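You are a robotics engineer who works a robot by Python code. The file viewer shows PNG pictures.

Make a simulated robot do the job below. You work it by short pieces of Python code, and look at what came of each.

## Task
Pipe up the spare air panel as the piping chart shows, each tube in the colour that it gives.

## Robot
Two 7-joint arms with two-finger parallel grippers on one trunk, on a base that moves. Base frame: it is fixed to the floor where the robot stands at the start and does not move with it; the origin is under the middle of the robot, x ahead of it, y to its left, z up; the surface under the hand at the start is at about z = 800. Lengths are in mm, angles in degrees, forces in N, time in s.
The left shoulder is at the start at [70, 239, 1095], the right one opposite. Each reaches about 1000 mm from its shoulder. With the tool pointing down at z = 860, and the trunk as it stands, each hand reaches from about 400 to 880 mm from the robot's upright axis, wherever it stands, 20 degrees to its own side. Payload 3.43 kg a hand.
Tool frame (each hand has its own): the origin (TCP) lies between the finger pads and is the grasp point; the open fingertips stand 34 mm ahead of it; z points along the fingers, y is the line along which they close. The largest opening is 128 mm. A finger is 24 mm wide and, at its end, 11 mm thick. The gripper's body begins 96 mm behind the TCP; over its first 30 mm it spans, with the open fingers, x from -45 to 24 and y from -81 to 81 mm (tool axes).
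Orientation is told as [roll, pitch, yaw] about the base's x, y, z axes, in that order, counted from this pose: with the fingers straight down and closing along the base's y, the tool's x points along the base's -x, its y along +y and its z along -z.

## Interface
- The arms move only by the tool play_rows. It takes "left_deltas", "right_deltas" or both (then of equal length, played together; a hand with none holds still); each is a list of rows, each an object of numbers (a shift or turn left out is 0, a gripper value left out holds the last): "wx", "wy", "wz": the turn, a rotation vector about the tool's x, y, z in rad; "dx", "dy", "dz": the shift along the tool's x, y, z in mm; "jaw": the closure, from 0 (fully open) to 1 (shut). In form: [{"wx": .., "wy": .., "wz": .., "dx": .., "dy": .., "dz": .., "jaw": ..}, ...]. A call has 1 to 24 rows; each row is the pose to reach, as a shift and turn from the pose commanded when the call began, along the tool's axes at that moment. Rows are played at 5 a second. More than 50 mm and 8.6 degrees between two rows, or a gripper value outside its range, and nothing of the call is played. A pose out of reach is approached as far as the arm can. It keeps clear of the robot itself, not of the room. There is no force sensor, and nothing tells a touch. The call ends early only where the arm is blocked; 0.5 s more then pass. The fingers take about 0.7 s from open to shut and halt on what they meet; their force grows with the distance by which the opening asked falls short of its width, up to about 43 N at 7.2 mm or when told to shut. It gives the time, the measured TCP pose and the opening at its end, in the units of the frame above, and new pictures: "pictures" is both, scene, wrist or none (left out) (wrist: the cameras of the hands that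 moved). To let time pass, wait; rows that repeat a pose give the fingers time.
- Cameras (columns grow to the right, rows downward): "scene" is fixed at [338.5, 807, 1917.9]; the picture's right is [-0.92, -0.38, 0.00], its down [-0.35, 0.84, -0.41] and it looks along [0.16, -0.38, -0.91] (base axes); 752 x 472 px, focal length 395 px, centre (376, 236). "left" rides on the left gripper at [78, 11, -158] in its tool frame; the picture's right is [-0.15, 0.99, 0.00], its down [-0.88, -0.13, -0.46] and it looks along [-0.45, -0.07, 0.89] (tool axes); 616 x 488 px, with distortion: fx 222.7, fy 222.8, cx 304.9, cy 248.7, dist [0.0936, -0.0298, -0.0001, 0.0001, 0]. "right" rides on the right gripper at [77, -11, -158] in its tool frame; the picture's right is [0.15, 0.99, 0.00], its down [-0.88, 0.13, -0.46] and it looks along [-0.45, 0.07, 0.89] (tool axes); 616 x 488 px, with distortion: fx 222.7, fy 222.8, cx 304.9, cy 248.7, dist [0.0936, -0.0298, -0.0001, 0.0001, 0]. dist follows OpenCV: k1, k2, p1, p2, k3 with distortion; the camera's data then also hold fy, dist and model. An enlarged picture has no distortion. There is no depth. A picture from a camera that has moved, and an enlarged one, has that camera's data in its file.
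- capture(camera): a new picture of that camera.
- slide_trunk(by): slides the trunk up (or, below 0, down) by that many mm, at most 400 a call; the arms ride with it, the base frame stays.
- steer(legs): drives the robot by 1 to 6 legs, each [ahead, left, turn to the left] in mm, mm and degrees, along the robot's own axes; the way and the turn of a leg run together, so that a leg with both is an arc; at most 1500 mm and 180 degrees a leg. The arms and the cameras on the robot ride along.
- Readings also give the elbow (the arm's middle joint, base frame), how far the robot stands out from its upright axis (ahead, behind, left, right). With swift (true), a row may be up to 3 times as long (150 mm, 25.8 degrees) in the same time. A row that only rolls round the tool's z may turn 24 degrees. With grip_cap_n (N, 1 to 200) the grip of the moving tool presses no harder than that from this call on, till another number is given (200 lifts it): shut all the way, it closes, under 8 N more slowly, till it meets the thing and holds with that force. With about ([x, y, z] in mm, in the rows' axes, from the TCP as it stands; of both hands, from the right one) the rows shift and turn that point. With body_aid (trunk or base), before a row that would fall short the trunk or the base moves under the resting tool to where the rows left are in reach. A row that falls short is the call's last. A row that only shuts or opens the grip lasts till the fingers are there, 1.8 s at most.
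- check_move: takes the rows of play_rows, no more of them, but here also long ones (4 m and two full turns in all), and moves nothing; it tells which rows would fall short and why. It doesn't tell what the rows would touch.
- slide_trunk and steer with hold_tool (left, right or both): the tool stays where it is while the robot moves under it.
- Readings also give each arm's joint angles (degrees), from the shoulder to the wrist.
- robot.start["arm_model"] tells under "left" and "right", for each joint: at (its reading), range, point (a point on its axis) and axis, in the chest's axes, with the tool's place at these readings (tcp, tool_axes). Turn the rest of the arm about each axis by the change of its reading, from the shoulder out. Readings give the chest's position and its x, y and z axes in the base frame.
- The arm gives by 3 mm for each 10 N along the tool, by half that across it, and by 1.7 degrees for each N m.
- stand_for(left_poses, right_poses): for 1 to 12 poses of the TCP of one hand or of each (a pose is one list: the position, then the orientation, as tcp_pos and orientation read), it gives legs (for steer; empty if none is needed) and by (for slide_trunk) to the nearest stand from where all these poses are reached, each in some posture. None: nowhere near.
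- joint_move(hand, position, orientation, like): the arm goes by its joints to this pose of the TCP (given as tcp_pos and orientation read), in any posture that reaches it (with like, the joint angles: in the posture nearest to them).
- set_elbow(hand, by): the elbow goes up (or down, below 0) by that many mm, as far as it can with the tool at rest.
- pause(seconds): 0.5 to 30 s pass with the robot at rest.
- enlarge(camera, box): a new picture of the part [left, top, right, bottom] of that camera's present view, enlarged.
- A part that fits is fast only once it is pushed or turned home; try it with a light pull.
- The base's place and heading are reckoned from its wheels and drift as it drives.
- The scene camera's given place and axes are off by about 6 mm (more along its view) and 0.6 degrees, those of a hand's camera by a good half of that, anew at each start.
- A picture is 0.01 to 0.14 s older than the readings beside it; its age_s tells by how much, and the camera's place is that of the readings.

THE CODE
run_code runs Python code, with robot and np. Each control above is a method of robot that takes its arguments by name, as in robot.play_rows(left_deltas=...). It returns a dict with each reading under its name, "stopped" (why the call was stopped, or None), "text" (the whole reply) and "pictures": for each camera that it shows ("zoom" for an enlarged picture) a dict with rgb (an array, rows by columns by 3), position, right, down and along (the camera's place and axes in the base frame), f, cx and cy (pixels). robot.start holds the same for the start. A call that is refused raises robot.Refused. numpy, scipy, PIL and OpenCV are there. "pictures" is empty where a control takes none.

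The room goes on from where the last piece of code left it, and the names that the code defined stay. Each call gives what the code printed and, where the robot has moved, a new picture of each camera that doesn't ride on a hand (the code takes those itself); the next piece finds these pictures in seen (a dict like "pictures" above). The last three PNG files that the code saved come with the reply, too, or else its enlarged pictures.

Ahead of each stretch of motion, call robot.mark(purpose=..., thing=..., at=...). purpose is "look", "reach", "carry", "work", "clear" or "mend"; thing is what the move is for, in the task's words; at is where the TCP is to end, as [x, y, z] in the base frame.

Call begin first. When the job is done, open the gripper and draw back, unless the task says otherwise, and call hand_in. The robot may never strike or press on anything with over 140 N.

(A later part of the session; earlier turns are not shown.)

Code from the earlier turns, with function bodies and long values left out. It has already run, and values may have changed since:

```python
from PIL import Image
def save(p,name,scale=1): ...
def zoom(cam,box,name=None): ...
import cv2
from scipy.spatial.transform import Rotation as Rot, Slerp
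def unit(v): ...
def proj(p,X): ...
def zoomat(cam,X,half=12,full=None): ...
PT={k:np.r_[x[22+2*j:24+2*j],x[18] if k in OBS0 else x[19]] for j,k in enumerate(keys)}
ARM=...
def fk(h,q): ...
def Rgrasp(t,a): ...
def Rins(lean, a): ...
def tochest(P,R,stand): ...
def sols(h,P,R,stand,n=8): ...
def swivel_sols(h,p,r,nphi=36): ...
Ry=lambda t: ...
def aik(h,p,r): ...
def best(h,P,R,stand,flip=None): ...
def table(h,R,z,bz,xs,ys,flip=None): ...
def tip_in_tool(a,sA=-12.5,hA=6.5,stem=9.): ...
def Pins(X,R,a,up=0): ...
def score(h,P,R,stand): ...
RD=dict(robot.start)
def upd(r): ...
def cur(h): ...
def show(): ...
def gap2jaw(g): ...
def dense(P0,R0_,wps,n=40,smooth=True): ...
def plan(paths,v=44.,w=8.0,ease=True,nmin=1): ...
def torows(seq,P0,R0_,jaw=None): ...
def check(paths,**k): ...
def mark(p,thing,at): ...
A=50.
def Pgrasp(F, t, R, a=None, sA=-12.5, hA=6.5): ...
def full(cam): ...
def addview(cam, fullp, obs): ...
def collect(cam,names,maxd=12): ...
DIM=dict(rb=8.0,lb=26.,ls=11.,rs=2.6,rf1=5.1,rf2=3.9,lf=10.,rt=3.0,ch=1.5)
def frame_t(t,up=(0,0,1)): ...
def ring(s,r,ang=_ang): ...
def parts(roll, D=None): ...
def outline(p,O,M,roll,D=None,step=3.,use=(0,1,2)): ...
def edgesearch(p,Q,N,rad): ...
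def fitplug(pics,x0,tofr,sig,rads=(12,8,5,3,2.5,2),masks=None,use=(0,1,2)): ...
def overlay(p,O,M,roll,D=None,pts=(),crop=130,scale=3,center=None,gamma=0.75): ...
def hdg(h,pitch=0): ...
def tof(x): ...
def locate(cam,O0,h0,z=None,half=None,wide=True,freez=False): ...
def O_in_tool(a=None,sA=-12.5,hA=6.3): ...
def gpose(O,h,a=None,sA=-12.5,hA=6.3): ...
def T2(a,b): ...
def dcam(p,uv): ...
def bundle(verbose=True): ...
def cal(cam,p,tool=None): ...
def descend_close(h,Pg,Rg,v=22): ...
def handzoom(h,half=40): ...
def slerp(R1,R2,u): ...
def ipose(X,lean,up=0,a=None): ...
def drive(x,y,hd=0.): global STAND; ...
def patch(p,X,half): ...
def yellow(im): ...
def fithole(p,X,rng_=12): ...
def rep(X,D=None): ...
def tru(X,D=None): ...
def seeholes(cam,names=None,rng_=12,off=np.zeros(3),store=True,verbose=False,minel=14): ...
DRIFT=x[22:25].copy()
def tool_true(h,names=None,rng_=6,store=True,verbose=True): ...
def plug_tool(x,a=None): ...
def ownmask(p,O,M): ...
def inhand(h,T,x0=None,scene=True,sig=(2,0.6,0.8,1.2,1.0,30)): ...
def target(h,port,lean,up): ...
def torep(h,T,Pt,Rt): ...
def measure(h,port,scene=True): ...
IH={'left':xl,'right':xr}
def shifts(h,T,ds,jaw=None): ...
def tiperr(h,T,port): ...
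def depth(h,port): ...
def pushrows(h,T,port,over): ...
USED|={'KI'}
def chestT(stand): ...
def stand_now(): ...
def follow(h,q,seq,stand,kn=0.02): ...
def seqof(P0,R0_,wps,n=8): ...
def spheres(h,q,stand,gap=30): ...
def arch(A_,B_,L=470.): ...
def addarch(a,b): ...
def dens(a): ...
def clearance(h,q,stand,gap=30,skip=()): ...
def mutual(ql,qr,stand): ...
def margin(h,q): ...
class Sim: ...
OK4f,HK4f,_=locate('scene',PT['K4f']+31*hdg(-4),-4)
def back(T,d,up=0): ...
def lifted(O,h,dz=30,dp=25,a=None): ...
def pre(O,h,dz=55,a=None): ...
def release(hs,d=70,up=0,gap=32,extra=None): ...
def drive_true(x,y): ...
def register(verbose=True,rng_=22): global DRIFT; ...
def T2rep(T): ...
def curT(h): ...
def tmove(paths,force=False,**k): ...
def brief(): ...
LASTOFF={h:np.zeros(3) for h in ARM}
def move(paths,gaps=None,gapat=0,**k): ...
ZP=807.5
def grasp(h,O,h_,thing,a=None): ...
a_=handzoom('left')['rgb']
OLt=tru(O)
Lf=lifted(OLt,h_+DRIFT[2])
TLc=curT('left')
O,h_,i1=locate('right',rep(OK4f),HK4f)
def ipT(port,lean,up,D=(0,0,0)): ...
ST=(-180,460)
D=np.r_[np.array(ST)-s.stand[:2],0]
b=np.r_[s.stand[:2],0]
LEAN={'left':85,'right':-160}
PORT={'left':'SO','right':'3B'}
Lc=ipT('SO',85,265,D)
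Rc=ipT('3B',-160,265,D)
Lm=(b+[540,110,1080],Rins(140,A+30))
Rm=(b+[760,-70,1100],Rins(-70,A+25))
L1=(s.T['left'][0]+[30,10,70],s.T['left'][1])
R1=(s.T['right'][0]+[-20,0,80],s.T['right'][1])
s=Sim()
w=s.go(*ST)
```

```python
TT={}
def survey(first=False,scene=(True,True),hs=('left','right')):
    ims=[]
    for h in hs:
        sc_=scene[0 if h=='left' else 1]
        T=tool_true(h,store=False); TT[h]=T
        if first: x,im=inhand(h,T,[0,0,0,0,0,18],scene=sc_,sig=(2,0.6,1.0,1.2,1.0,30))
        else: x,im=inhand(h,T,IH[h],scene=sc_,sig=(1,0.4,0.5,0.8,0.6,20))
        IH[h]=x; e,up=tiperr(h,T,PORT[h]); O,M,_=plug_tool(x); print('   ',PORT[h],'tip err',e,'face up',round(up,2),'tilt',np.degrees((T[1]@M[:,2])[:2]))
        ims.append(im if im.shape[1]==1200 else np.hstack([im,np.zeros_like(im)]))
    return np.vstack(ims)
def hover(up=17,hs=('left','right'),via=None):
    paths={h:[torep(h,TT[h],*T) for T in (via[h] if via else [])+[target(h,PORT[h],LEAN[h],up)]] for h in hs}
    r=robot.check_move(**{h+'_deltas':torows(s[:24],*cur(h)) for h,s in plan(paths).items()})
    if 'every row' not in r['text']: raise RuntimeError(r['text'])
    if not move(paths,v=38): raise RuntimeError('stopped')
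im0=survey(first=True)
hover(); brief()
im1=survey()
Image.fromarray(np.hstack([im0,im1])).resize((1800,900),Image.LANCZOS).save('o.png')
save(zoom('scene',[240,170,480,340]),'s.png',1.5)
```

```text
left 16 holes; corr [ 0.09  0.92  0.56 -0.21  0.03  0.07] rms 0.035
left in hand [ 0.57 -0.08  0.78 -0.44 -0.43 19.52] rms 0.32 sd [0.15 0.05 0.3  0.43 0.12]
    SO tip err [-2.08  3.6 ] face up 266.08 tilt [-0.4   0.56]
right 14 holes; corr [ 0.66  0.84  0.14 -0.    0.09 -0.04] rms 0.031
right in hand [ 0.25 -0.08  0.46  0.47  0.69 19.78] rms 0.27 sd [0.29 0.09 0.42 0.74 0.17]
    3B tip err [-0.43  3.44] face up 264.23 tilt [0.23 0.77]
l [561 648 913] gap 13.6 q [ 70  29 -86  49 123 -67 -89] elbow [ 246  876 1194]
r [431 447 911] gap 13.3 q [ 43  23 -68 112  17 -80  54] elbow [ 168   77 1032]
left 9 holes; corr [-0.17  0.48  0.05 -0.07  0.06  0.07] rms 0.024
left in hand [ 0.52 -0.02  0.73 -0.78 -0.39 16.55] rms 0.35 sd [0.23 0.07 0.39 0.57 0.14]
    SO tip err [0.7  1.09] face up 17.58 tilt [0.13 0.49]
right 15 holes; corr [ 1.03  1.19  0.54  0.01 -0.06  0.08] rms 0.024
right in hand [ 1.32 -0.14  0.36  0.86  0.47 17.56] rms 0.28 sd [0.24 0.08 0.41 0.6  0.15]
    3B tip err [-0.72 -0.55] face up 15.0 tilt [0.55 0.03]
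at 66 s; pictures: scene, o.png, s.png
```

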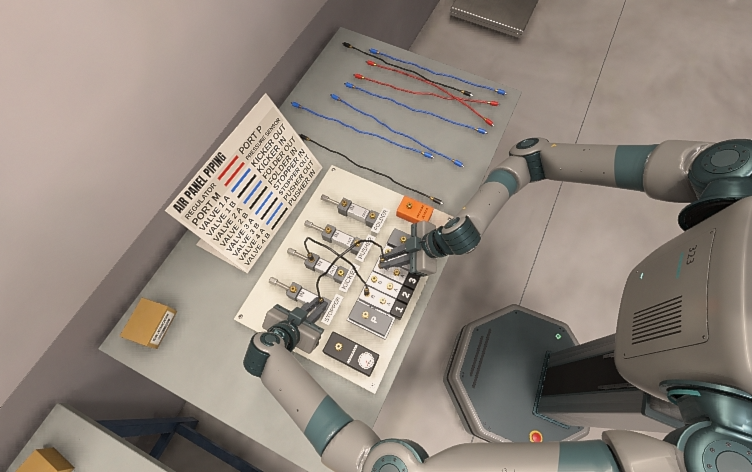

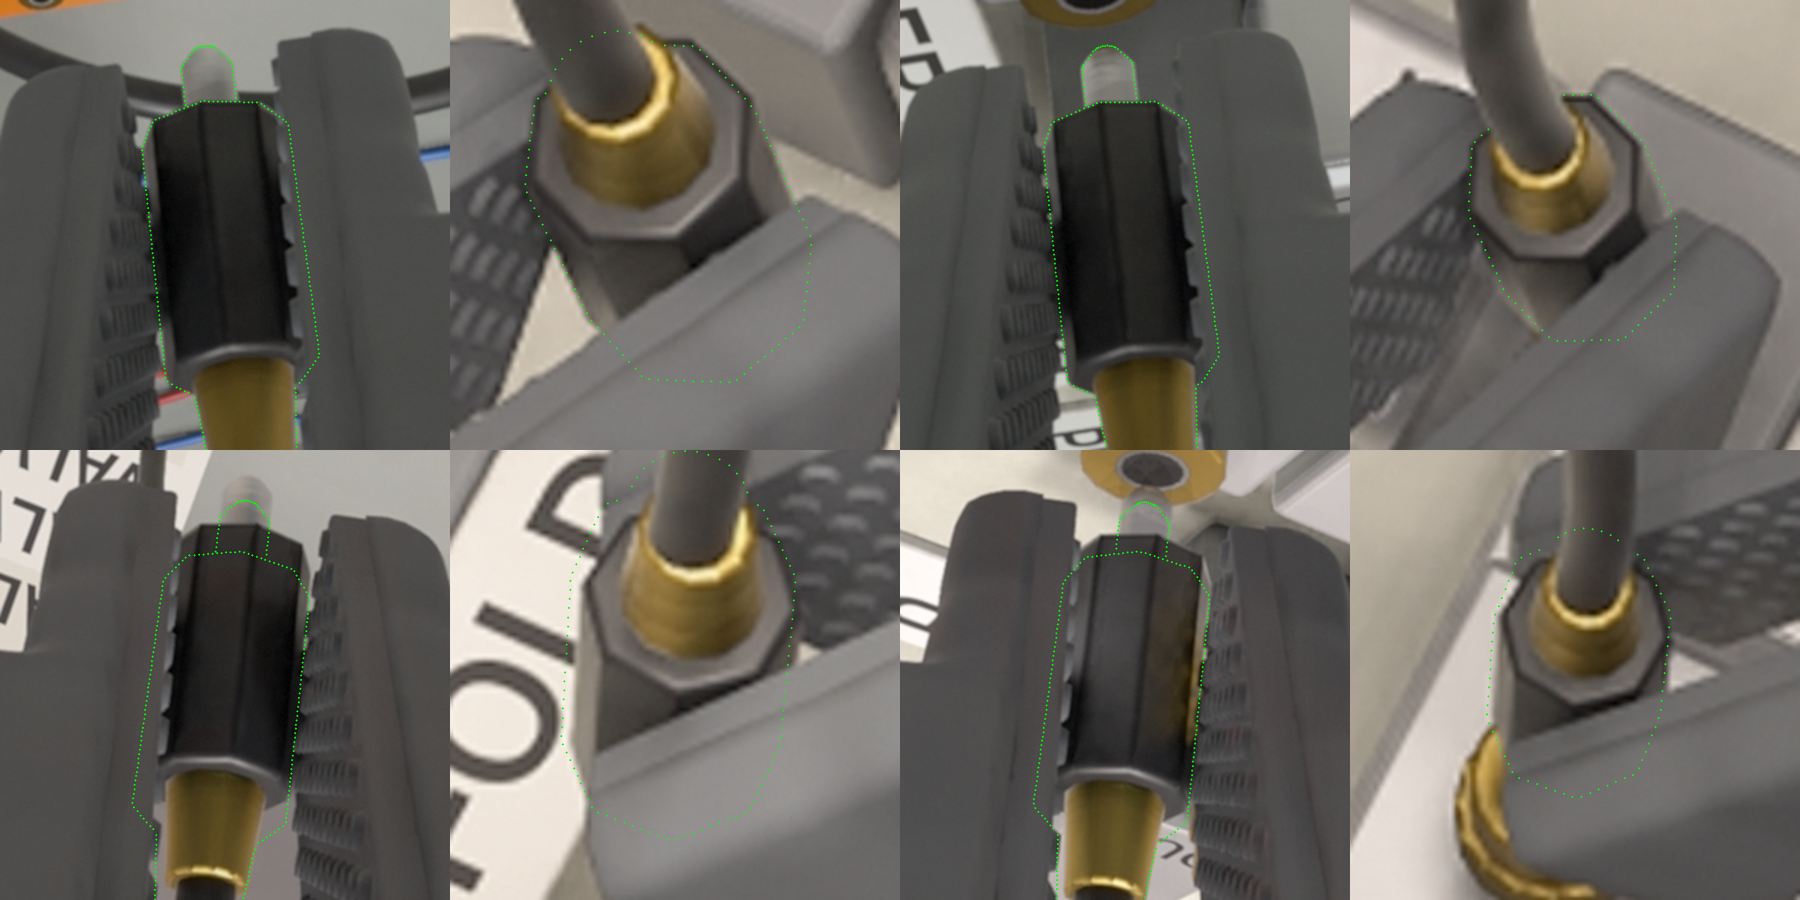

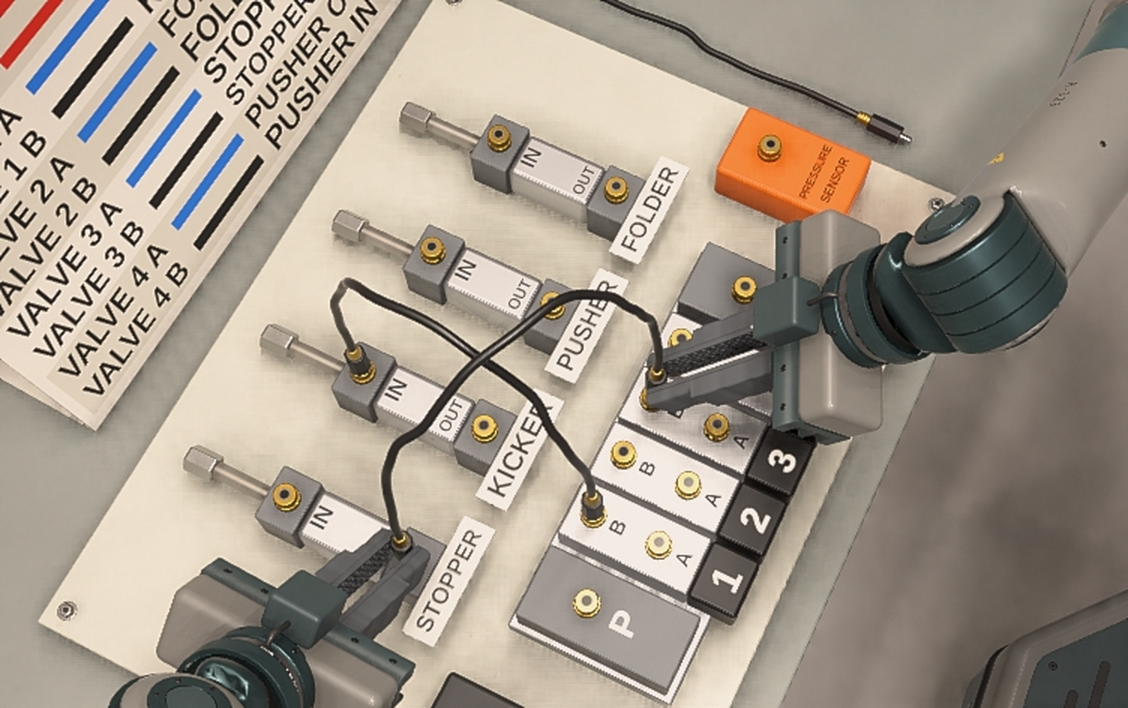

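```python
def outline(p,O,M,roll,D=None,step=3.,use=(0,1,2)):
    ps=parts(roll,D); uv=[proj(p,O+q@M.T) for q in ps]; hl=[cv2.convexHull(u.astype(np.float32),returnPoints=False)[:,0] for u in uv]
    poly=[uv[j][hl[j]].astype(np.float32) for j in range(3)]
    tb=proj(p,O+np.vstack([ring(-DIM['lb']-DIM['lf'],3.3),ring(-DIM['lb']-DIM['lf']-15,3.3)])@M.T).astype(np.float32); tb=cv2.convexHull(tb)
    ct=(p['position']-O)@M[:,2]; behind=ct<-DIM['lb']; out=[]
    for i in use:
        H=hl[i]; cen=uv[i][H].mean(0)
        for a_,b_ in zip(H,np.roll(H,-1)):
            e=uv[i][b_]-uv[i][a_]; L=np.linalg.norm(e)
            if L<0.3: continue
            n=np.array([e[1],-e[0]])/L
            if n@(uv[i][a_]-cen)<0: n=-n
            m=max(1,int(round(L/step)))
            for f in(np.arange(m)+.5)/m:
                q=uv[i][a_]+f*e; qq=(float(q[0]),float(q[1]))
                ins=[j for j in range(3) if j!=i and cv2.pointPolygonTest(poly[j],qq,True)>-1.0]
                if behind and cv2.pointPolygonTest(tb,qq,False)>0: continue
                if ins:
                    if i==1 or (i==2 and not behind): continue
                    if i==0 and((1 in ins and ct>0) or (2 in ins and behind)): continue
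                out.append((i,a_,b_,f,n,min(L/m/step,1.)))
    return out,uv
def ownmask(p,O,M):
    def m(Q,I):
        c=proj(p,O); ax=unit(proj(p,O+10*M[:,2])-proj(p,O-10*M[:,2])); s=p['f']/((O-p['position'])@p['along'])
        lat=np.abs(np.cross(Q-c,ax))/s; lon=(Q-c)@ax/s
        return np.where(I==0,(lat<5.0)&(lon>-10),1.0)*1.0
    return m
def edgescore(p,fr,mask):
    ol,uv=outline(p,*fr); Q=np.array([uv[i][a_]*(1-ff)+uv[i][b_]*ff for i,a_,b_,ff,n,w in ol]); I=np.array([o[0] for o in ol])
    s_,g=edgesearch(p,Q,np.array([o[4] for o in ol]),1.0); w=np.array([o[5] for o in ol])*mask(Q,I)
    return (np.minimum(g,30)*w).sum()/w.sum()
def inhand(h,T,x0=None,scene=True,sig=(2,0.6,0.8,1.2,1.0,30),starts=None):
    P,R=T[:2]; raw=full(h); x0=np.zeros(6) if x0 is None else np.array(x0,float)
    f=lambda x:(lambda o:(P+R@o[0],R@o[1],o[2],None))(plug_tool(x))
    O,M,_,_=f(x0); p=cal(h,zoomat(h,O-13*M[:,2],40,cal(h,raw,(P,R))),(P,R)); m0=ownmask(p,O,M)
    ds=np.arange(-6,6.1,0.25); scs=[edgescore(p,f(x0+[d,0,0,0,0,0]),m0) for d in ds]; d0=ds[int(np.argmax(scs))]
    x1=x0+[d0,0,0,0,0,0]
    x,rms,sd=fitplug([p],x1,f,sig,rads=(4,3,2),masks=[m0]); xo=x.copy(); ims=[]
    if scene:
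        O,M,_,_=f(x); ps=cal('scene',zoomat('scene',O-20*M[:,2],22,cal('scene',full('scene')))); m1=lambda Q,I:np.where(I==2,1.0,np.where(I==0,0.4,0))
        los=R.T@unit(O-p['position']); a=np.radians(A); v=np.array([los@[np.cos(a),0,np.sin(a)],los[1],los@[-np.sin(a),0,np.cos(a)],0,0,0])
        ds=np.arange(-3.5,3.6,0.25); scs=[edgescore(ps,f(x+d*v),m1) for d in ds]; d1=ds[int(np.argmax(scs))]
        x,rms,sd=fitplug([p,ps],x+d1*v,f,sig,rads=(3,2.5,2),masks=[m0,m1]); ims=[overlay(ps,*f(x),crop=75,scale=4,center=proj(ps,O-20*M[:,2]))]
        print(h,'own only',xo[:5],'scene score',round(max(scs),1))
    print(h,'in hand',x,'rms',round(rms,2)); return x,np.hstack([overlay(p,*f(x),crop=160,scale=1.875,center=proj(p,O-13*M[:,2]))]+ims)
IH['right']=np.array([0,0,0,0,0,18.])
Image.fromarray(survey(first=True)).save('o.png')
```

```text
left 9 holes; corr [-0.18  0.47  0.04 -0.07  0.06  0.07] rms 0.028
left own only [ 0.9   0.04  1.59  0.95 -0.18] scene score 15.8
left in hand [ 0.87  0.05  1.6   1.21 -0.19 16.49] rms 0.48
    SO tip err [ 0.7  -0.14] face up 17.23 tilt [ 0.17 -1.5 ]
right 15 holes; corr [ 1.04  1.19  0.54  0.01 -0.06  0.08] rms 0.024
right own only [ 3.78 -0.    0.78  0.51  0.06] scene score 19.5
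right in hand [ 3.33 -0.06  0.08  0.98  0.15 29.62] rms 0.37
    3B tip err [-0.98 -0.64] face up 13.0 tilt [ 0.77 -0.23]
at 66 s; pictures: o.png
```

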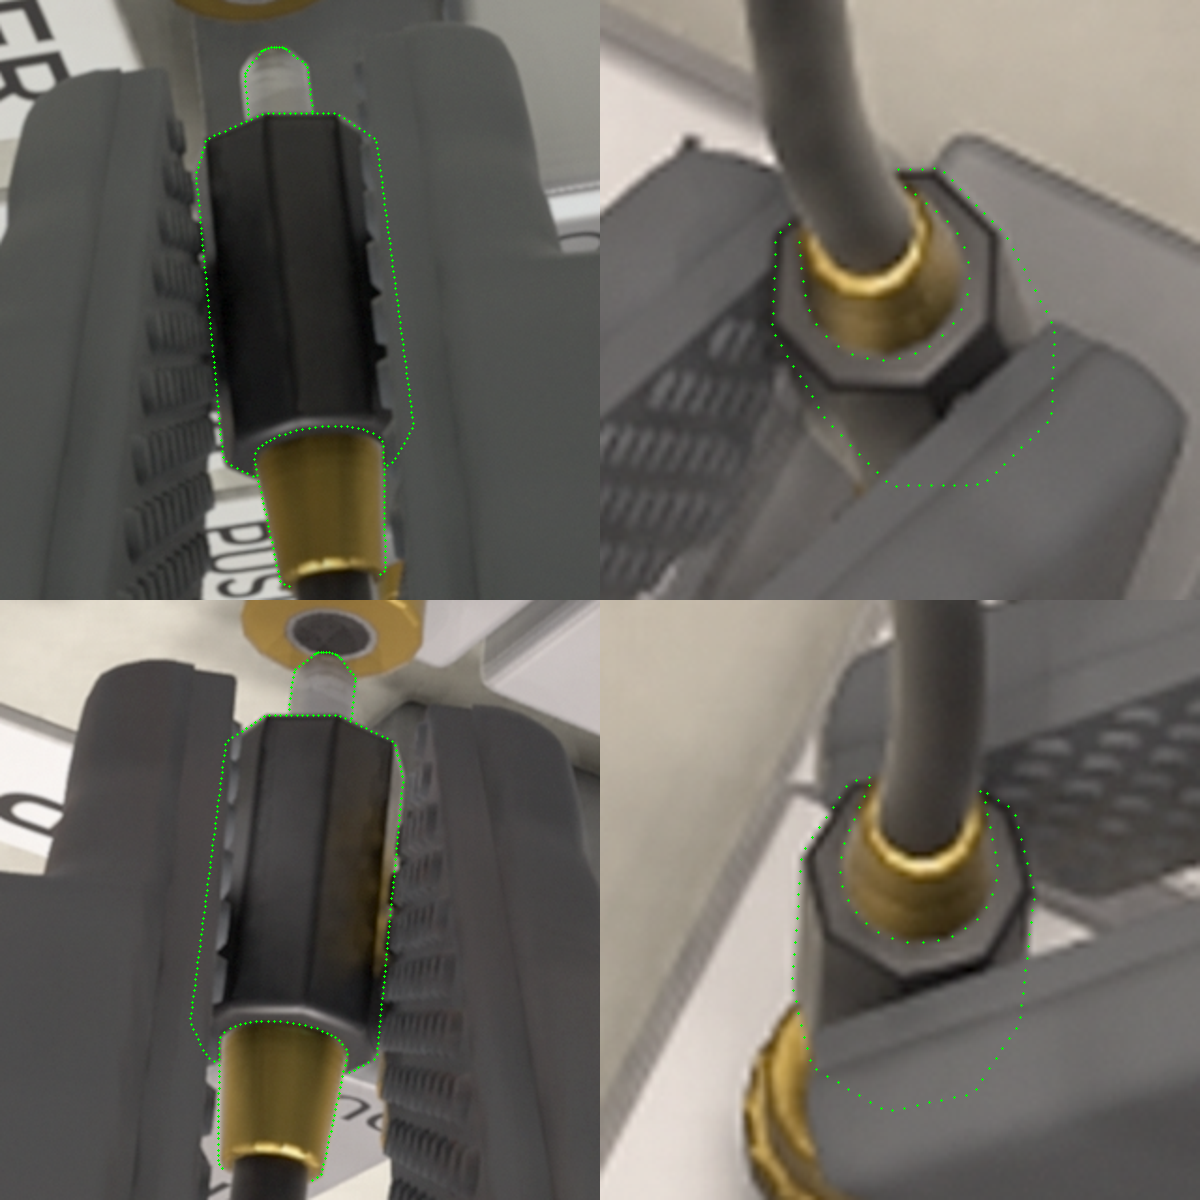

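```python
def seatedpics(port,cams_=('left','right','scene')):
    out=[]
    for c_ in cams_:
        T=TT[c_][:2] if c_!='scene' else None; fp=cal(c_,full(c_),T); out.append(cal(c_,zoomat(c_,PT[port]+[0,0,16],36 if c_!='scene' else 22,fp),T))
    return out
ims=[]
for port in('1B','KI'):
    pics=seatedpics(port); dk2=['rb','lb','rf1','rf2','lf']
    f=lambda x:(PT[port]+x[:3],frame_t([0,0,-1],(1,0,0)),x[3],{**DIM,**dict(zip(dk2,x[4:]))}); out=[]
    for r0 in(0,15,30):
        x,rms,sd=fitplug(pics,[0,0,0,r0]+[DIM[k] for k in dk2],f,[.3,.3,.5,30,.4,.5,.4,.4,.5],rads=(4,3,2),use=(0,2)); out.append((rms,x))
    rms,x=min(out,key=lambda o:o[0]); print(port,x,rms)
    ims.append(np.hstack([overlay(p,*f(x),crop=c_,scale=500/(2*c_)) for p,c_ in zip(pics,(125,125,62.5))]))
Image.fromarray(np.vstack(ims)).save('o.png')
```

```text
1B [ 0.45 -0.13 -0.3  27.56  7.41 26.13  4.92  3.62  9.9 ] 0.625579499818461
KI [ 0.09  0.36 -0.15 -4.81  7.29 25.95  4.89  3.82  9.91] 0.4894742810733182
at 66 s; pictures: o.png
```

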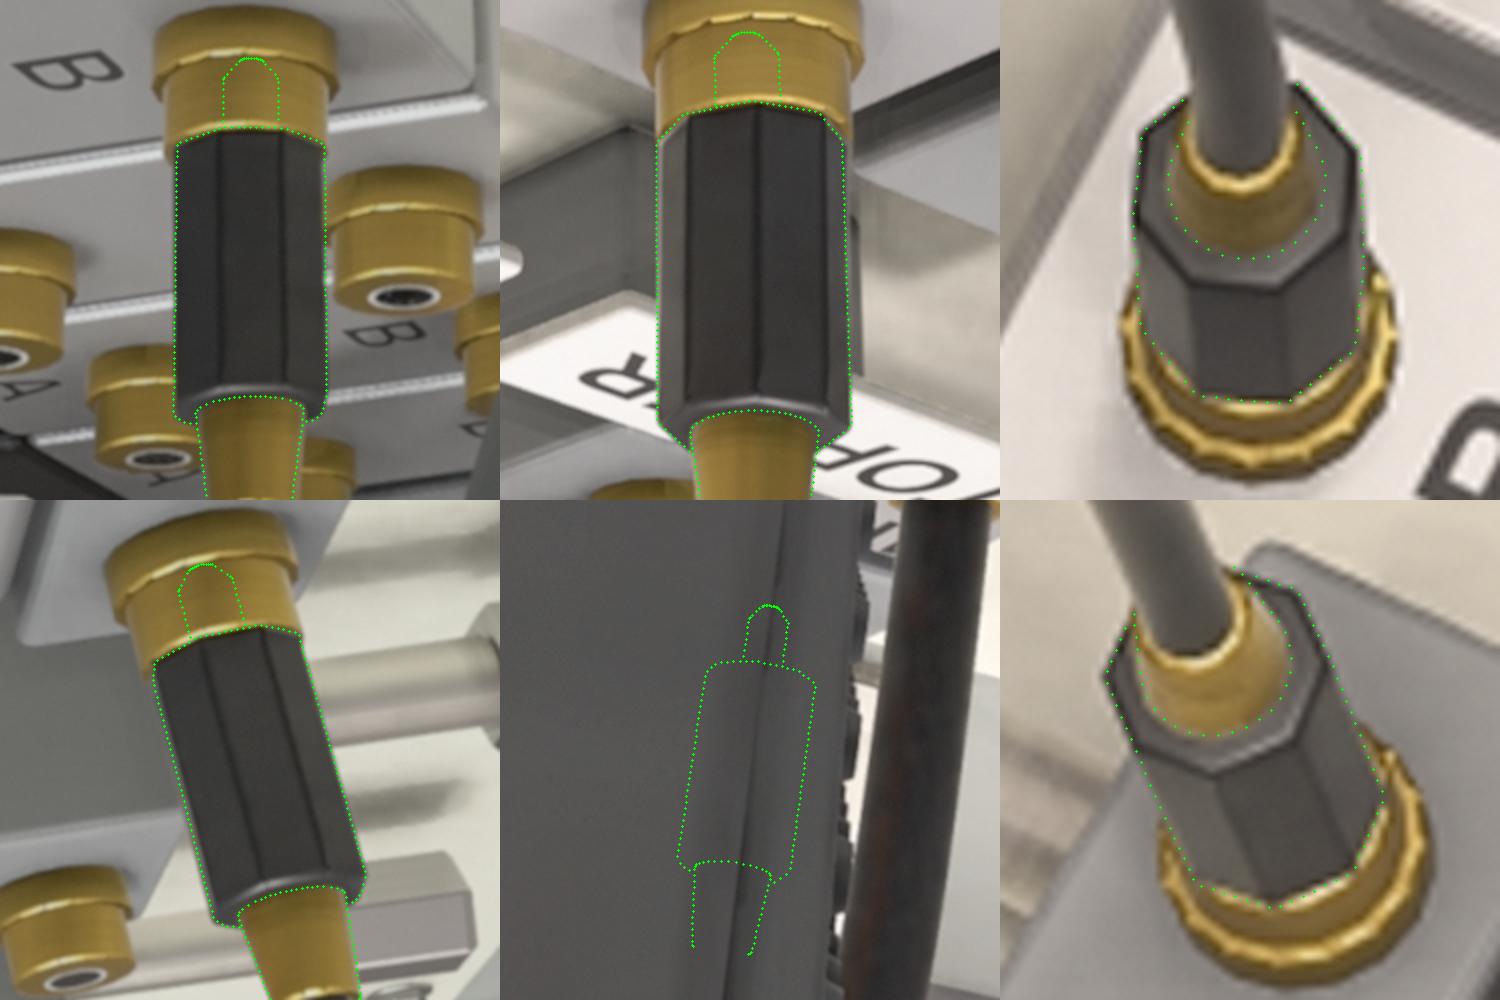

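```python
DIM.update(rb=7.4,lb=26.05,rf1=4.85,rf2=3.72,lf=9.9)
def survey(first=False,scene=(True,True),hs=('left','right')):
    ims=[]
    for h in hs:
        sc_=scene[0 if h=='left' else 1]
        T=tool_true(h,store=False); TT[h]=T
        x,im=inhand(h,T,[0,0,0,0,0,18] if first else np.r_[IH[h][:3],0,0,IH[h][5]],scene=sc_,sig=(2,0.5,0.8,0.7,0.7,30))
        IH[h]=x; e,up=tiperr(h,T,PORT[h]); O,M,_=plug_tool(x); print('   ',PORT[h],'tip err',e,'face up',round(up,2),'tilt',np.degrees((T[1]@M[:,2])[:2]))
        ims.append(im if im.shape[1]==1200 else np.hstack([im,np.zeros_like(im)]))
    return np.vstack(ims)
Image.fromarray(survey(first=True)).save('o.png')
```

```text
left 9 holes; corr [-0.16  0.47  0.05 -0.07  0.06  0.07] rms 0.027
left own only [-0.1   0.11 -0.3   0.44 -0.12] scene score 16.6
left in hand [ 0.58  0.06  0.87 -0.07 -0.13 15.88] rms 0.47
    SO tip err [0.8 0.8] face up 17.52 tilt [ 0.34 -0.23]
right 15 holes; corr [ 1.03  1.19  0.54  0.01 -0.06  0.08] rms 0.024
right own only [ 3.34 -0.05  0.01  1.19  0.03] scene score 19.3
right in hand [ 3.45 -0.04  0.23  1.23  0.03 29.22] rms 0.33
    3B tip err [-0.81 -0.57] face up 12.88 tilt [ 1.04 -0.26]
at 66 s; pictures: o.png
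```

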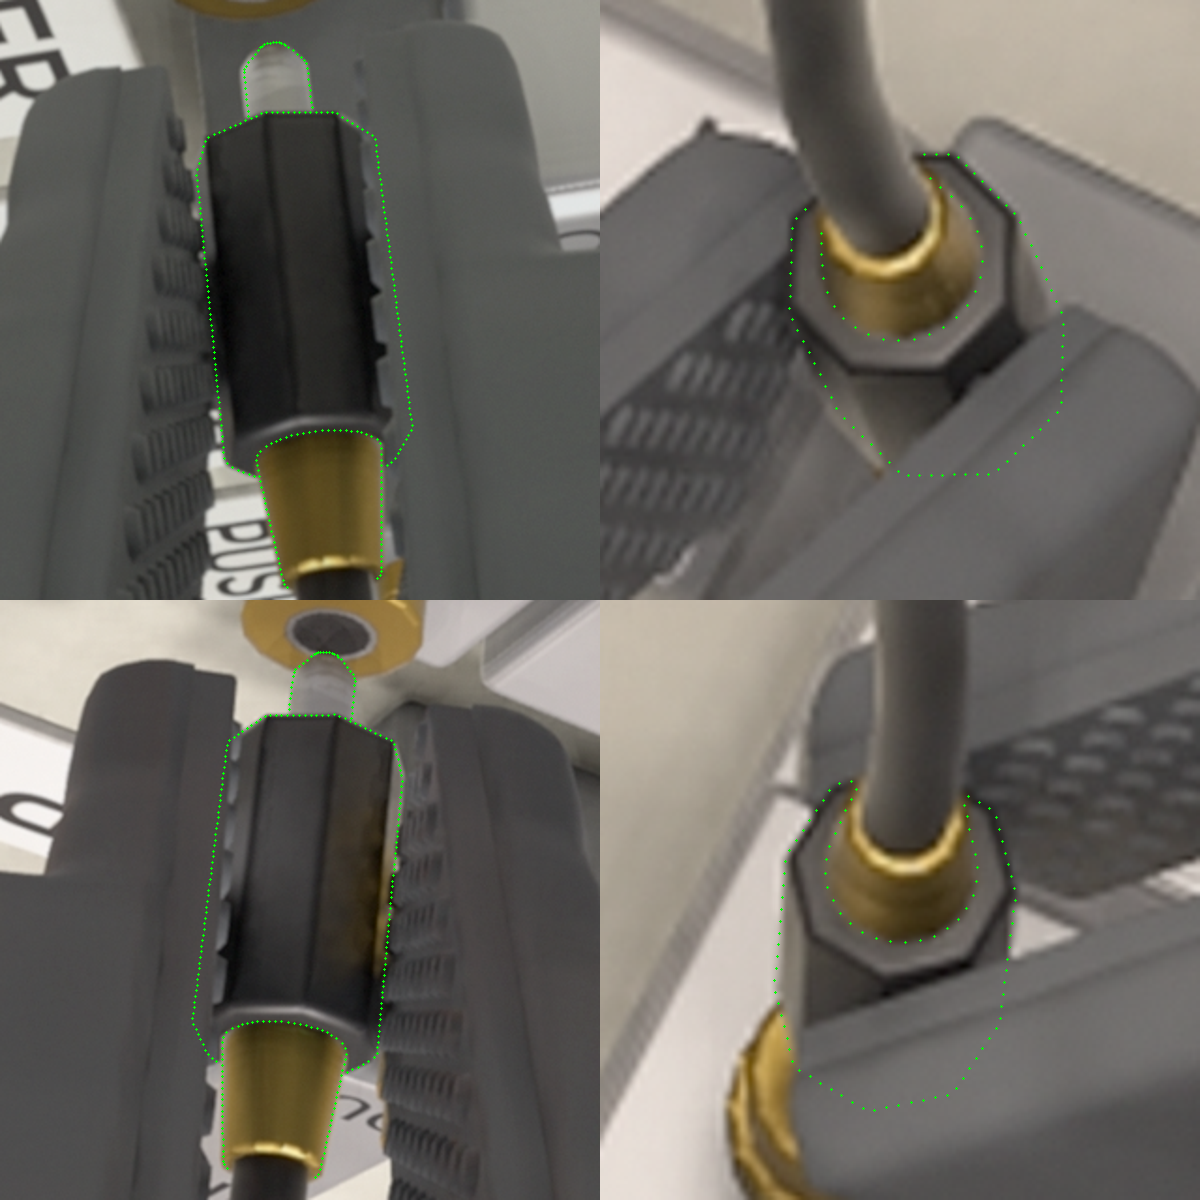

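```python
def pushrows(h,T,port,over):
    e,up=tiperr(h,T,port); zs=[min(up,12.5),8.5,3.5,-over*.3,-over*.72,-over]
    return shifts(h,T,[[-e[0],-e[1],z-up] for z in zs])
def push(hs=('left','right'),over=8.,thing='tube'):
    mark('work',thing,cur(hs[-1])[0]+[0,0,-17]); USED.update(PORT[h] for h in hs)
    upd(robot.play_rows(**{h+'_deltas':pushrows(h,TT[h],PORT[h],over) for h in hs}))
    ups={}
    for h in hs: TT[h],ups[h]=depth(h,PORT[h])
    Image.fromarray(np.hstack([handzoom(h,40)['rgb'] for h in hs])).save('hz.png'); return ups
push(thing='black tube into VALVE 3 B and STOPPER OUT')
```

```text
left SO xy [ 0.   -0.65] face up -0.27
right 3B xy [0.56 0.08] face up -0.35
at 68 s; pictures: scene, hz.png
```

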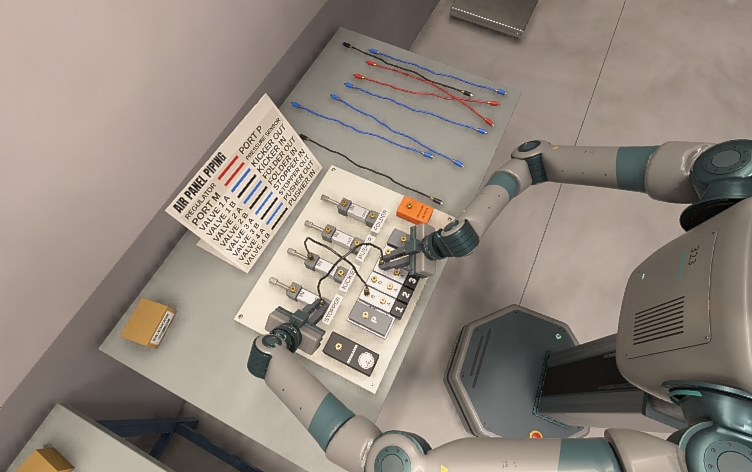

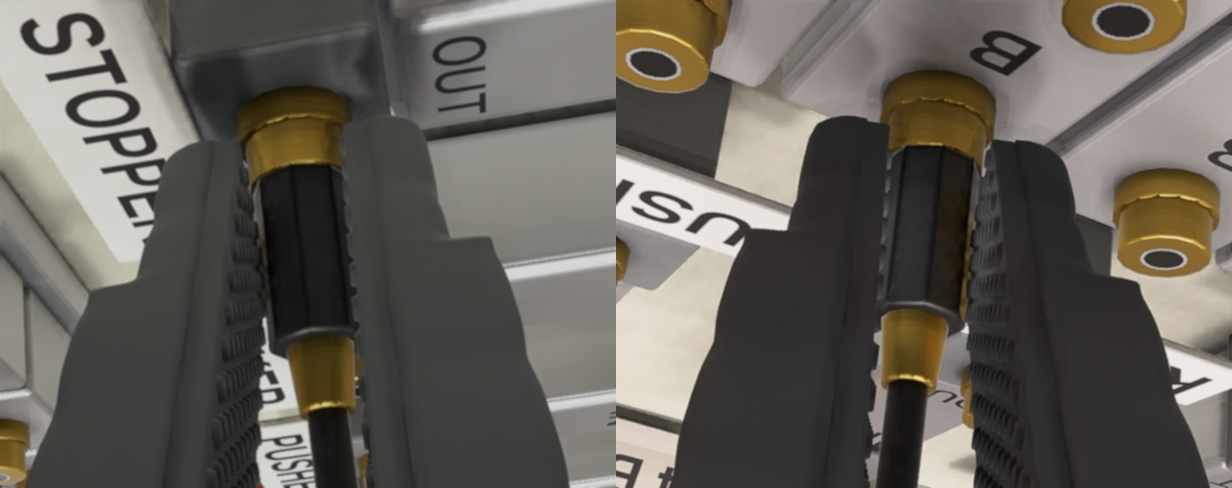

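```python
def tug(hs=('left','right'),over=8.):
    upd(robot.play_rows(**{h+'_deltas':shifts(h,TT[h],[[0,0,over*.7],[0,0,over+3]]) for h in hs})); ups={}
    for h in hs: TT[h],ups[h]=depth(h,PORT[h])
    if max(ups.values())>0.8: raise RuntimeError('not fast')
tug(); addarch('3B','SO')
END={}
ims=[]
for k,F,h0 in(('B3n',PT['B3n'],169.5),('B3f',PT['B3f'],-10),('B4n',PT['B4n'],178.4),('B4f',PT['B4f'],-2.6),('K3n',PT['K3n'],178),('K3f',PT['K3f'],-8)):
    O,h_,i_=locate('scene',F+31*hdg(h0),h0); END[k]=(O,h_); print(k,O,round(h_,1),i_['g']); ims.append(cv2.resize(i_['im'],(400,400)))
Image.fromarray(np.vstack([np.hstack(ims[:3]),np.hstack(ims[3:])])).save('o.png')
def travelposes(stand,hn=180,hf=0,z=1170):
    b=np.r_[stand[:2],0]; return (b+[430,50,z],Rgrasp(hdg(hn),A-10)),(b+[800,-150,z],Rgrasp(hdg(hf),A))
def simfetch(s,tube,GS,quiet=False):
    On,hn=END[tube+'n']; Of,hf=END[tube+'f']
    s.go(*GS,quiet=quiet); Rw=pre(Of,hf,200); Rw=(Rw[0]+[0,-50,0],Rw[1])
    s.move({'left':[pre(On,hn)],'right':[Rw]},'to pre',quiet=quiet); s.move({'left':[gpose(On,hn)]},'L grasp',quiet=quiet)
    s.move({'left':[lifted(On,hn)],'right':[pre(Of,hf)]},'R pre',quiet=quiet); s.move({'right':[gpose(Of,hf)]},'R grasp',quiet=quiet)
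s=Sim(); Lt,Rt=travelposes(s.stand,END['B3n'][1],END['B3f'][1]); b=np.r_[s.stand[:2],0]
paths={'left':[back(s.T['left'],75),(b+[690,230,1170],Rins(115,A+15)),Lt],'right':[back(s.T['right'],75),(b+[640,-120,1130],Rins(-100,A+25)),Rt]}
s.move(paths,'away'); simfetch(s,'B3',(-20,0))
```

```text
left SO xy [-0.03 -0.57] face up -0.21
right 3B xy [0.47 0.03] face up -0.35
B3n [350.92   9.56 807.5 ] 170.4 31.8
B3f [873.17 -91.38 807.5 ] -12.0 32.5
B4n [455.38  15.85 807.5 ] 179.3 32.1
B4f [987.11  -2.61 807.5 ] -4.6 31.3
K3n [368.92 171.43 807.5 ] 173.7 30.1
K3f [897.68 112.47 807.5 ] -6.6 30.5
away: l 3B-SO 10 finger@0 | l lim 18 j6@22 | r 3B-SO 10 finger@0 | b  31 wrist/wrist@23  q [ 101   19 -101   99  137  -96   67] [  98   27 -102   96   45  -76  -90]
drive: l lim 19 j6@0 | b  31 wrist/wrist@7  q [ 101   19 -101   99  137  -96   67] [  98   27 -102   96   45  -76  -90]
to pre: b  14 wrist/wrist@2  q [  72    6 -109   75  121  -92   55] [  83   20 -102   79   34  -67  -90]
L grasp:   q [  65    6 -107   70  115  -93   53] [  83   20 -102   79   34  -67  -90]
R pre:   q [  71   14 -107  100   93  -78   76] [  69   10 -100   61   23  -59  -87]
R grasp:   q [  71   14 -107  100   93  -78   76] [ 63   5 -97  47  19 -51 -90]
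at 69 s; pictures: scene, o.png
```

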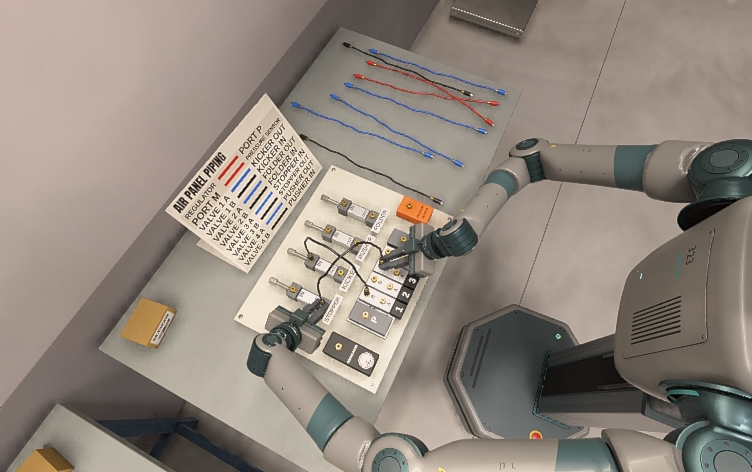

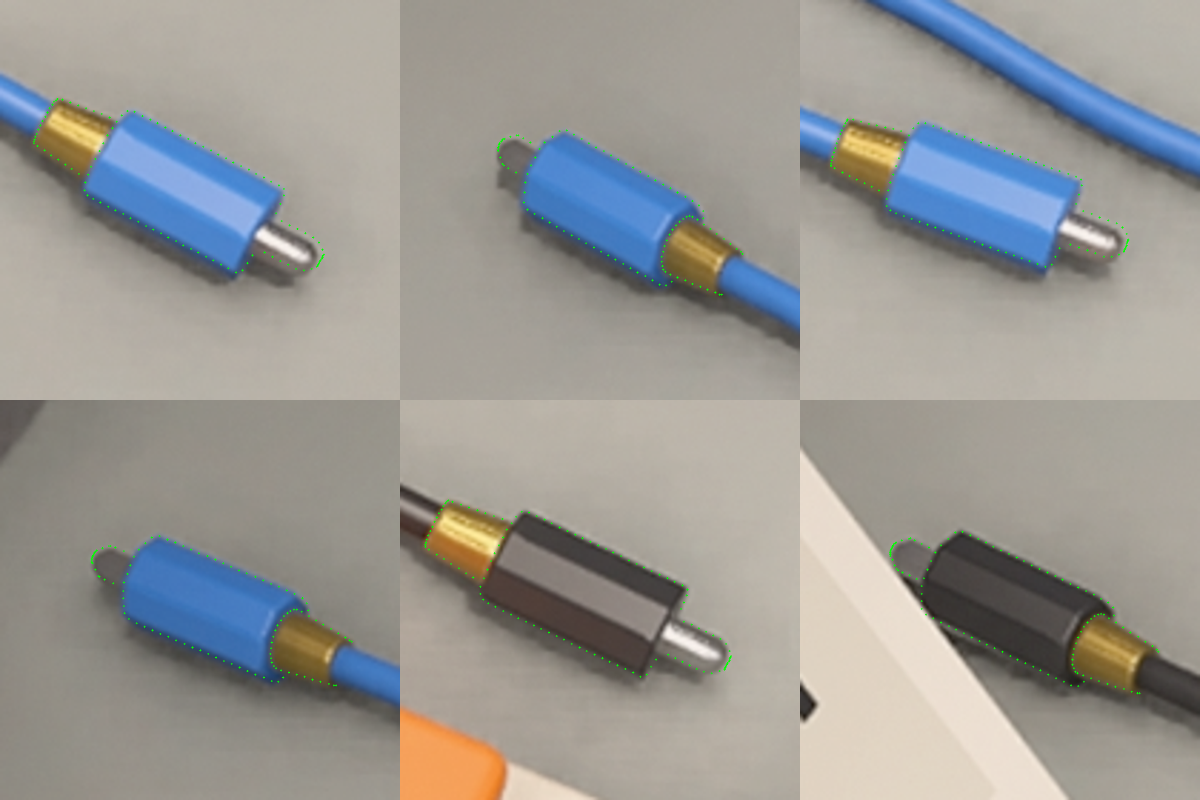

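```python
DIM.update(ls=9.3)
def move(paths,gaps=None,gapat=0,openfirst=None,**k):
    pl=plan(paths,**k); start={h:cur(h) for h in pl}
    if openfirst:
        pl={h:[start[h]]+s for h,s in pl.items()}; gaps=openfirst
    n=len(next(iter(pl.values())))
    nch=int(np.ceil(n/24)); cuts=np.round(np.linspace(0,n,nch+1)).astype(int)
    for a_,b_ in zip(cuts[:-1],cuts[1:]):
        kw={}
        for h,s in pl.items():
            jw=[gap2jaw(gaps[h]) if gaps and h in gaps and i>=gapat else None for i in range(a_,b_)]
            kw[h+'_deltas']=torows(s[a_:b_],*start[h],jw); start[h]=s[b_-1]
        r=upd(robot.play_rows(**kw))
        if r.get('stopped'): print(r['text']); return False
    for h,s in pl.items():
        P,R=cur(h); e=P-s[-1][0]; er=np.degrees(Rot.from_matrix(R@s[-1][1].T).as_rotvec()); LASTOFF[h]=e
        if np.linalg.norm(e)>4.5 or np.linalg.norm(er)>1: print('off',h,e,er)
    return True
def travelposes(stand,hn=180,hf=0,z=1170):
    b=np.r_[stand[:2],0]; return (b+[420,70,z],Rgrasp(hdg(hn),A-15)),(b+[810,-200,z],Rgrasp(hdg(hf),A-5))
s=Sim(); Lt,Rt=travelposes(s.stand,END['B3n'][1],END['B3f'][1]); b=np.r_[s.stand[:2],0]
paths={'left':[back(s.T['left'],75),(b+[690,230,1170],Rins(115,A+15)),Lt],'right':[back(s.T['right'],75),(b+[640,-140,1130],Rins(-100,A+25)),Rt]}
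s.move(paths,'away'); simfetch(s,'B3',(-20,0))
mark('clear','black tube',T2rep(Rt)[0])
tmove(paths,openfirst={'left':32,'right':32}); brief()
s=Sim(); w=s.go(-20,0)
assert min(v[0] for k,v in w.items() if k[1]!='lim')>10
mark('reach','blue tube, near end',gpose(*END['B3n'])[0]); drive_true(-20,0); register(); brief()
save(zoom('scene',[240,170,480,340]),'s.png',1.5)
Image.fromarray(np.hstack([full('left')['rgb'],full('right')['rgb']])).save('lr.png')
```

```text
away: l 3B-SO 10 finger@0 | r 3B-SO 10 finger@0  q [ 102   22 -100  105  133  -94   70] [  96   32  -97   92   51  -74 -100]
drive:   q [ 102   22 -100  105  133  -94   70] [  96   32  -97   92   51  -74 -100]
to pre:   q [  72    6 -109   75  121  -93   55] [ 82  21 -99  79  33 -68 -92]
L grasp:   q [  65    6 -107   70  115  -93   53] [ 82  21 -99  79  33 -68 -92]
R pre:   q [  71   14 -107  100   93  -78   76] [ 68  10 -99  61  22 -60 -88]
R grasp:   q [  71   14 -107  100   93  -78   76] [ 63   5 -95  47  18 -52 -90]
off left [-1.72  1.94  4.1 ] [-0.03 -0.2  -0.15]
off right [-1.42  0.6   6.6 ] [-0.01 -0.71  0.1 ]
l [ 234  533 1174] gap 32.6 q [ 113   20 -113  107  140  -85   63] elbow [ 262  816 1473]
r [ 625  262 1177] gap 32.4 q [  90   34  -86   95   46  -81 -104] elbow [ 255   14 1323]
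drive:   q [ 113   20 -113  107  140  -85   63] [  90   34  -86   95   46  -81 -104]
drift [11.22  0.35  0.13] 11 fittings, median err 0.2
l [ 401   72 1174] gap 32.6 q [ 113   20 -113  107  140  -85   62] elbow [ 425  357 1473]
r [ 793 -197 1176] gap 32.4 q [  90   34  -86   95   46  -81 -104] elbow [ 420 -446 1324]
at 78 s; pictures: scene, s.png, lr.png
```

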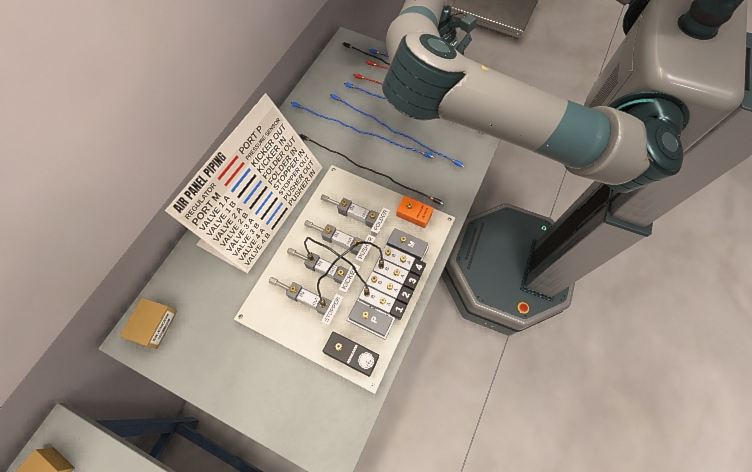

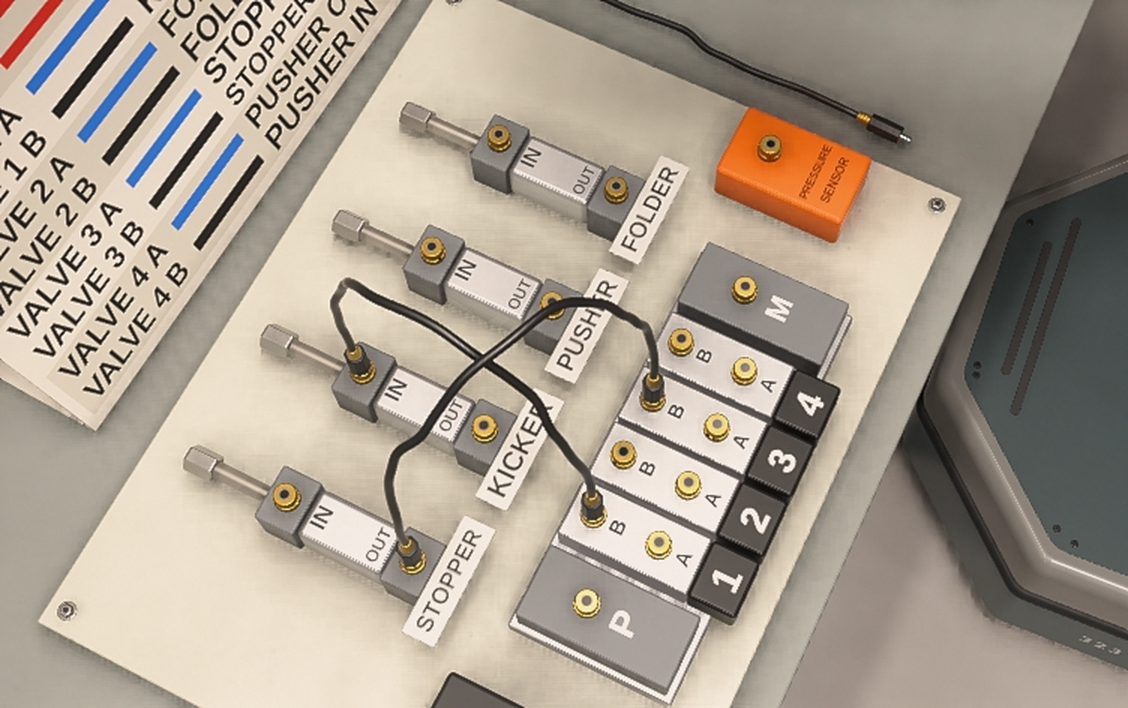

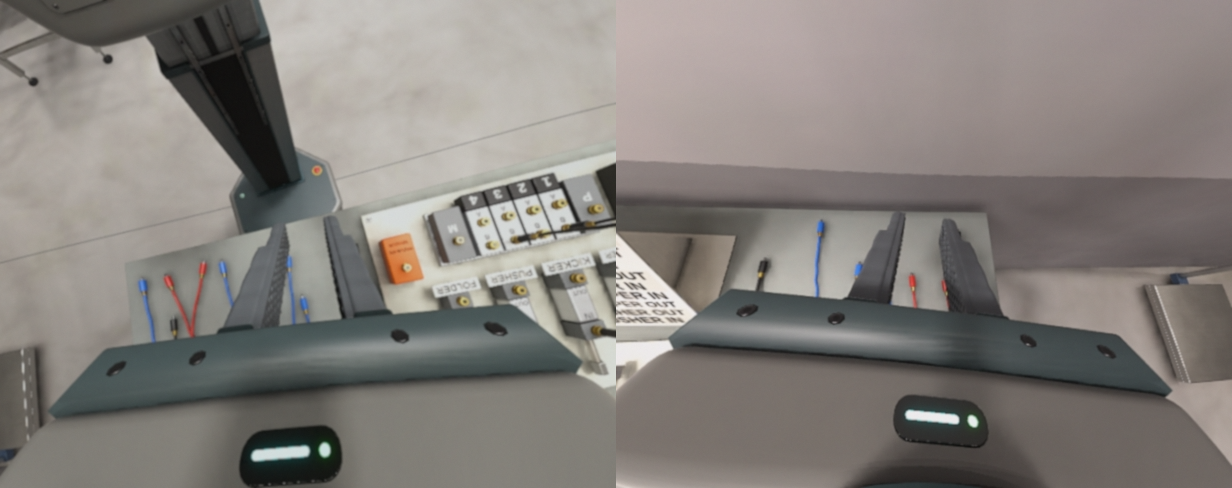

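```python
def fetch_near(tube,name,gap=None,Rw=None):
    On,hn=END[tube+'n']; Of,hf=END[tube+'f']
    if Rw is None: Rw=pre(Of,hf,200); Rw=(Rw[0]+[0,-50,0],Rw[1])
    mark('reach',name+', near end',T2rep(gpose(On,hn))[0])
    tmove({'left':[pre(On,hn)],'right':[Rw]},gaps={'left':gap} if gap else None)
    O,h_,i1=locate('left',rep(On),hn-DRIFT[2]); print('near',O,round(h_,1),i1['g'],i1['rms'],'vs map',tru(O)-On); FI_['l']=i1['im']
    if i1['g']<19 or np.linalg.norm(tru(O)-On)>14: Image.fromarray(i1['im']).save('o.png'); raise RuntimeError('near fit doubtful')
    grasp('left',O,h_,name+', near end'); FI_['lg']=handzoom('left')['rgb']; END[tube+'n']=(tru(O),h_+DRIFT[2])
def fetch_far(tube,name,Lf=None,gap=None,close=True):
    On,hn=END[tube+'n']; Of,hf=END[tube+'f']; Lf=Lf or lifted(On,hn); TLc=curT('left'); TRc=curT('right'); Rp=pre(Of,hf)
    mark('reach',name+', far end',T2rep(gpose(Of,hf))[0])
    tmove({'left':[((TLc[0]+Lf[0])/2+[0,0,8],slerp(TLc[1],Lf[1],.5)),Lf],'right':[((TRc[0]+Rp[0])/2+[0,0,10],slerp(TRc[1],Rp[1],.5)),Rp]},gaps={'right':gap} if gap else None)
    O,h_,i1=locate('right',rep(Of),hf-DRIFT[2]); print('far',O,round(h_,1),i1['g'],i1['rms'],'vs map',tru(O)-Of); FI_['r']=i1['im']; FI_['far']=(O,h_)
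    if i1['g']<19 or np.linalg.norm(tru(O)-Of)>14: save(i1['p'],'o.png'); raise RuntimeError('far fit doubtful')
    if close:
        grasp('right',O,h_,name+', far end'); FI_['rg']=handzoom('right')['rgb']
        Image.fromarray(np.hstack([cv2.resize(FI_[k],(int(FI_[k].shape[1]*400/FI_[k].shape[0]),400)) for k in('l','lg','r','rg')])).save('o.png')
FI_={}
fetch_near('B3','blue tube'); fetch_far('B3','blue tube'); brief()
```

```text
near [339.32   9.75 807.5 ] 168.8 27.4 0.54 vs map [0.52 0.17 0.  ]
left gap 13.0 off [-0.97 -0.65 -1.03]
far [857.91 -92.37 807.5 ] -10.8 23.6 0.46 vs map [-2.91  0.18  0.  ]
right gap 13.1 off [-0.02  1.91  0.99]
l [372   7 859] gap 13.0 q [  86    6 -126  100  107  -59   72] elbow [ 466  262 1274]
r [840 -84 833] gap 13.1 q [ 63   9 -96  53  17 -54 -89] elbow [ 428 -266 1129]
at 87 s; pictures: scene, o.png
```

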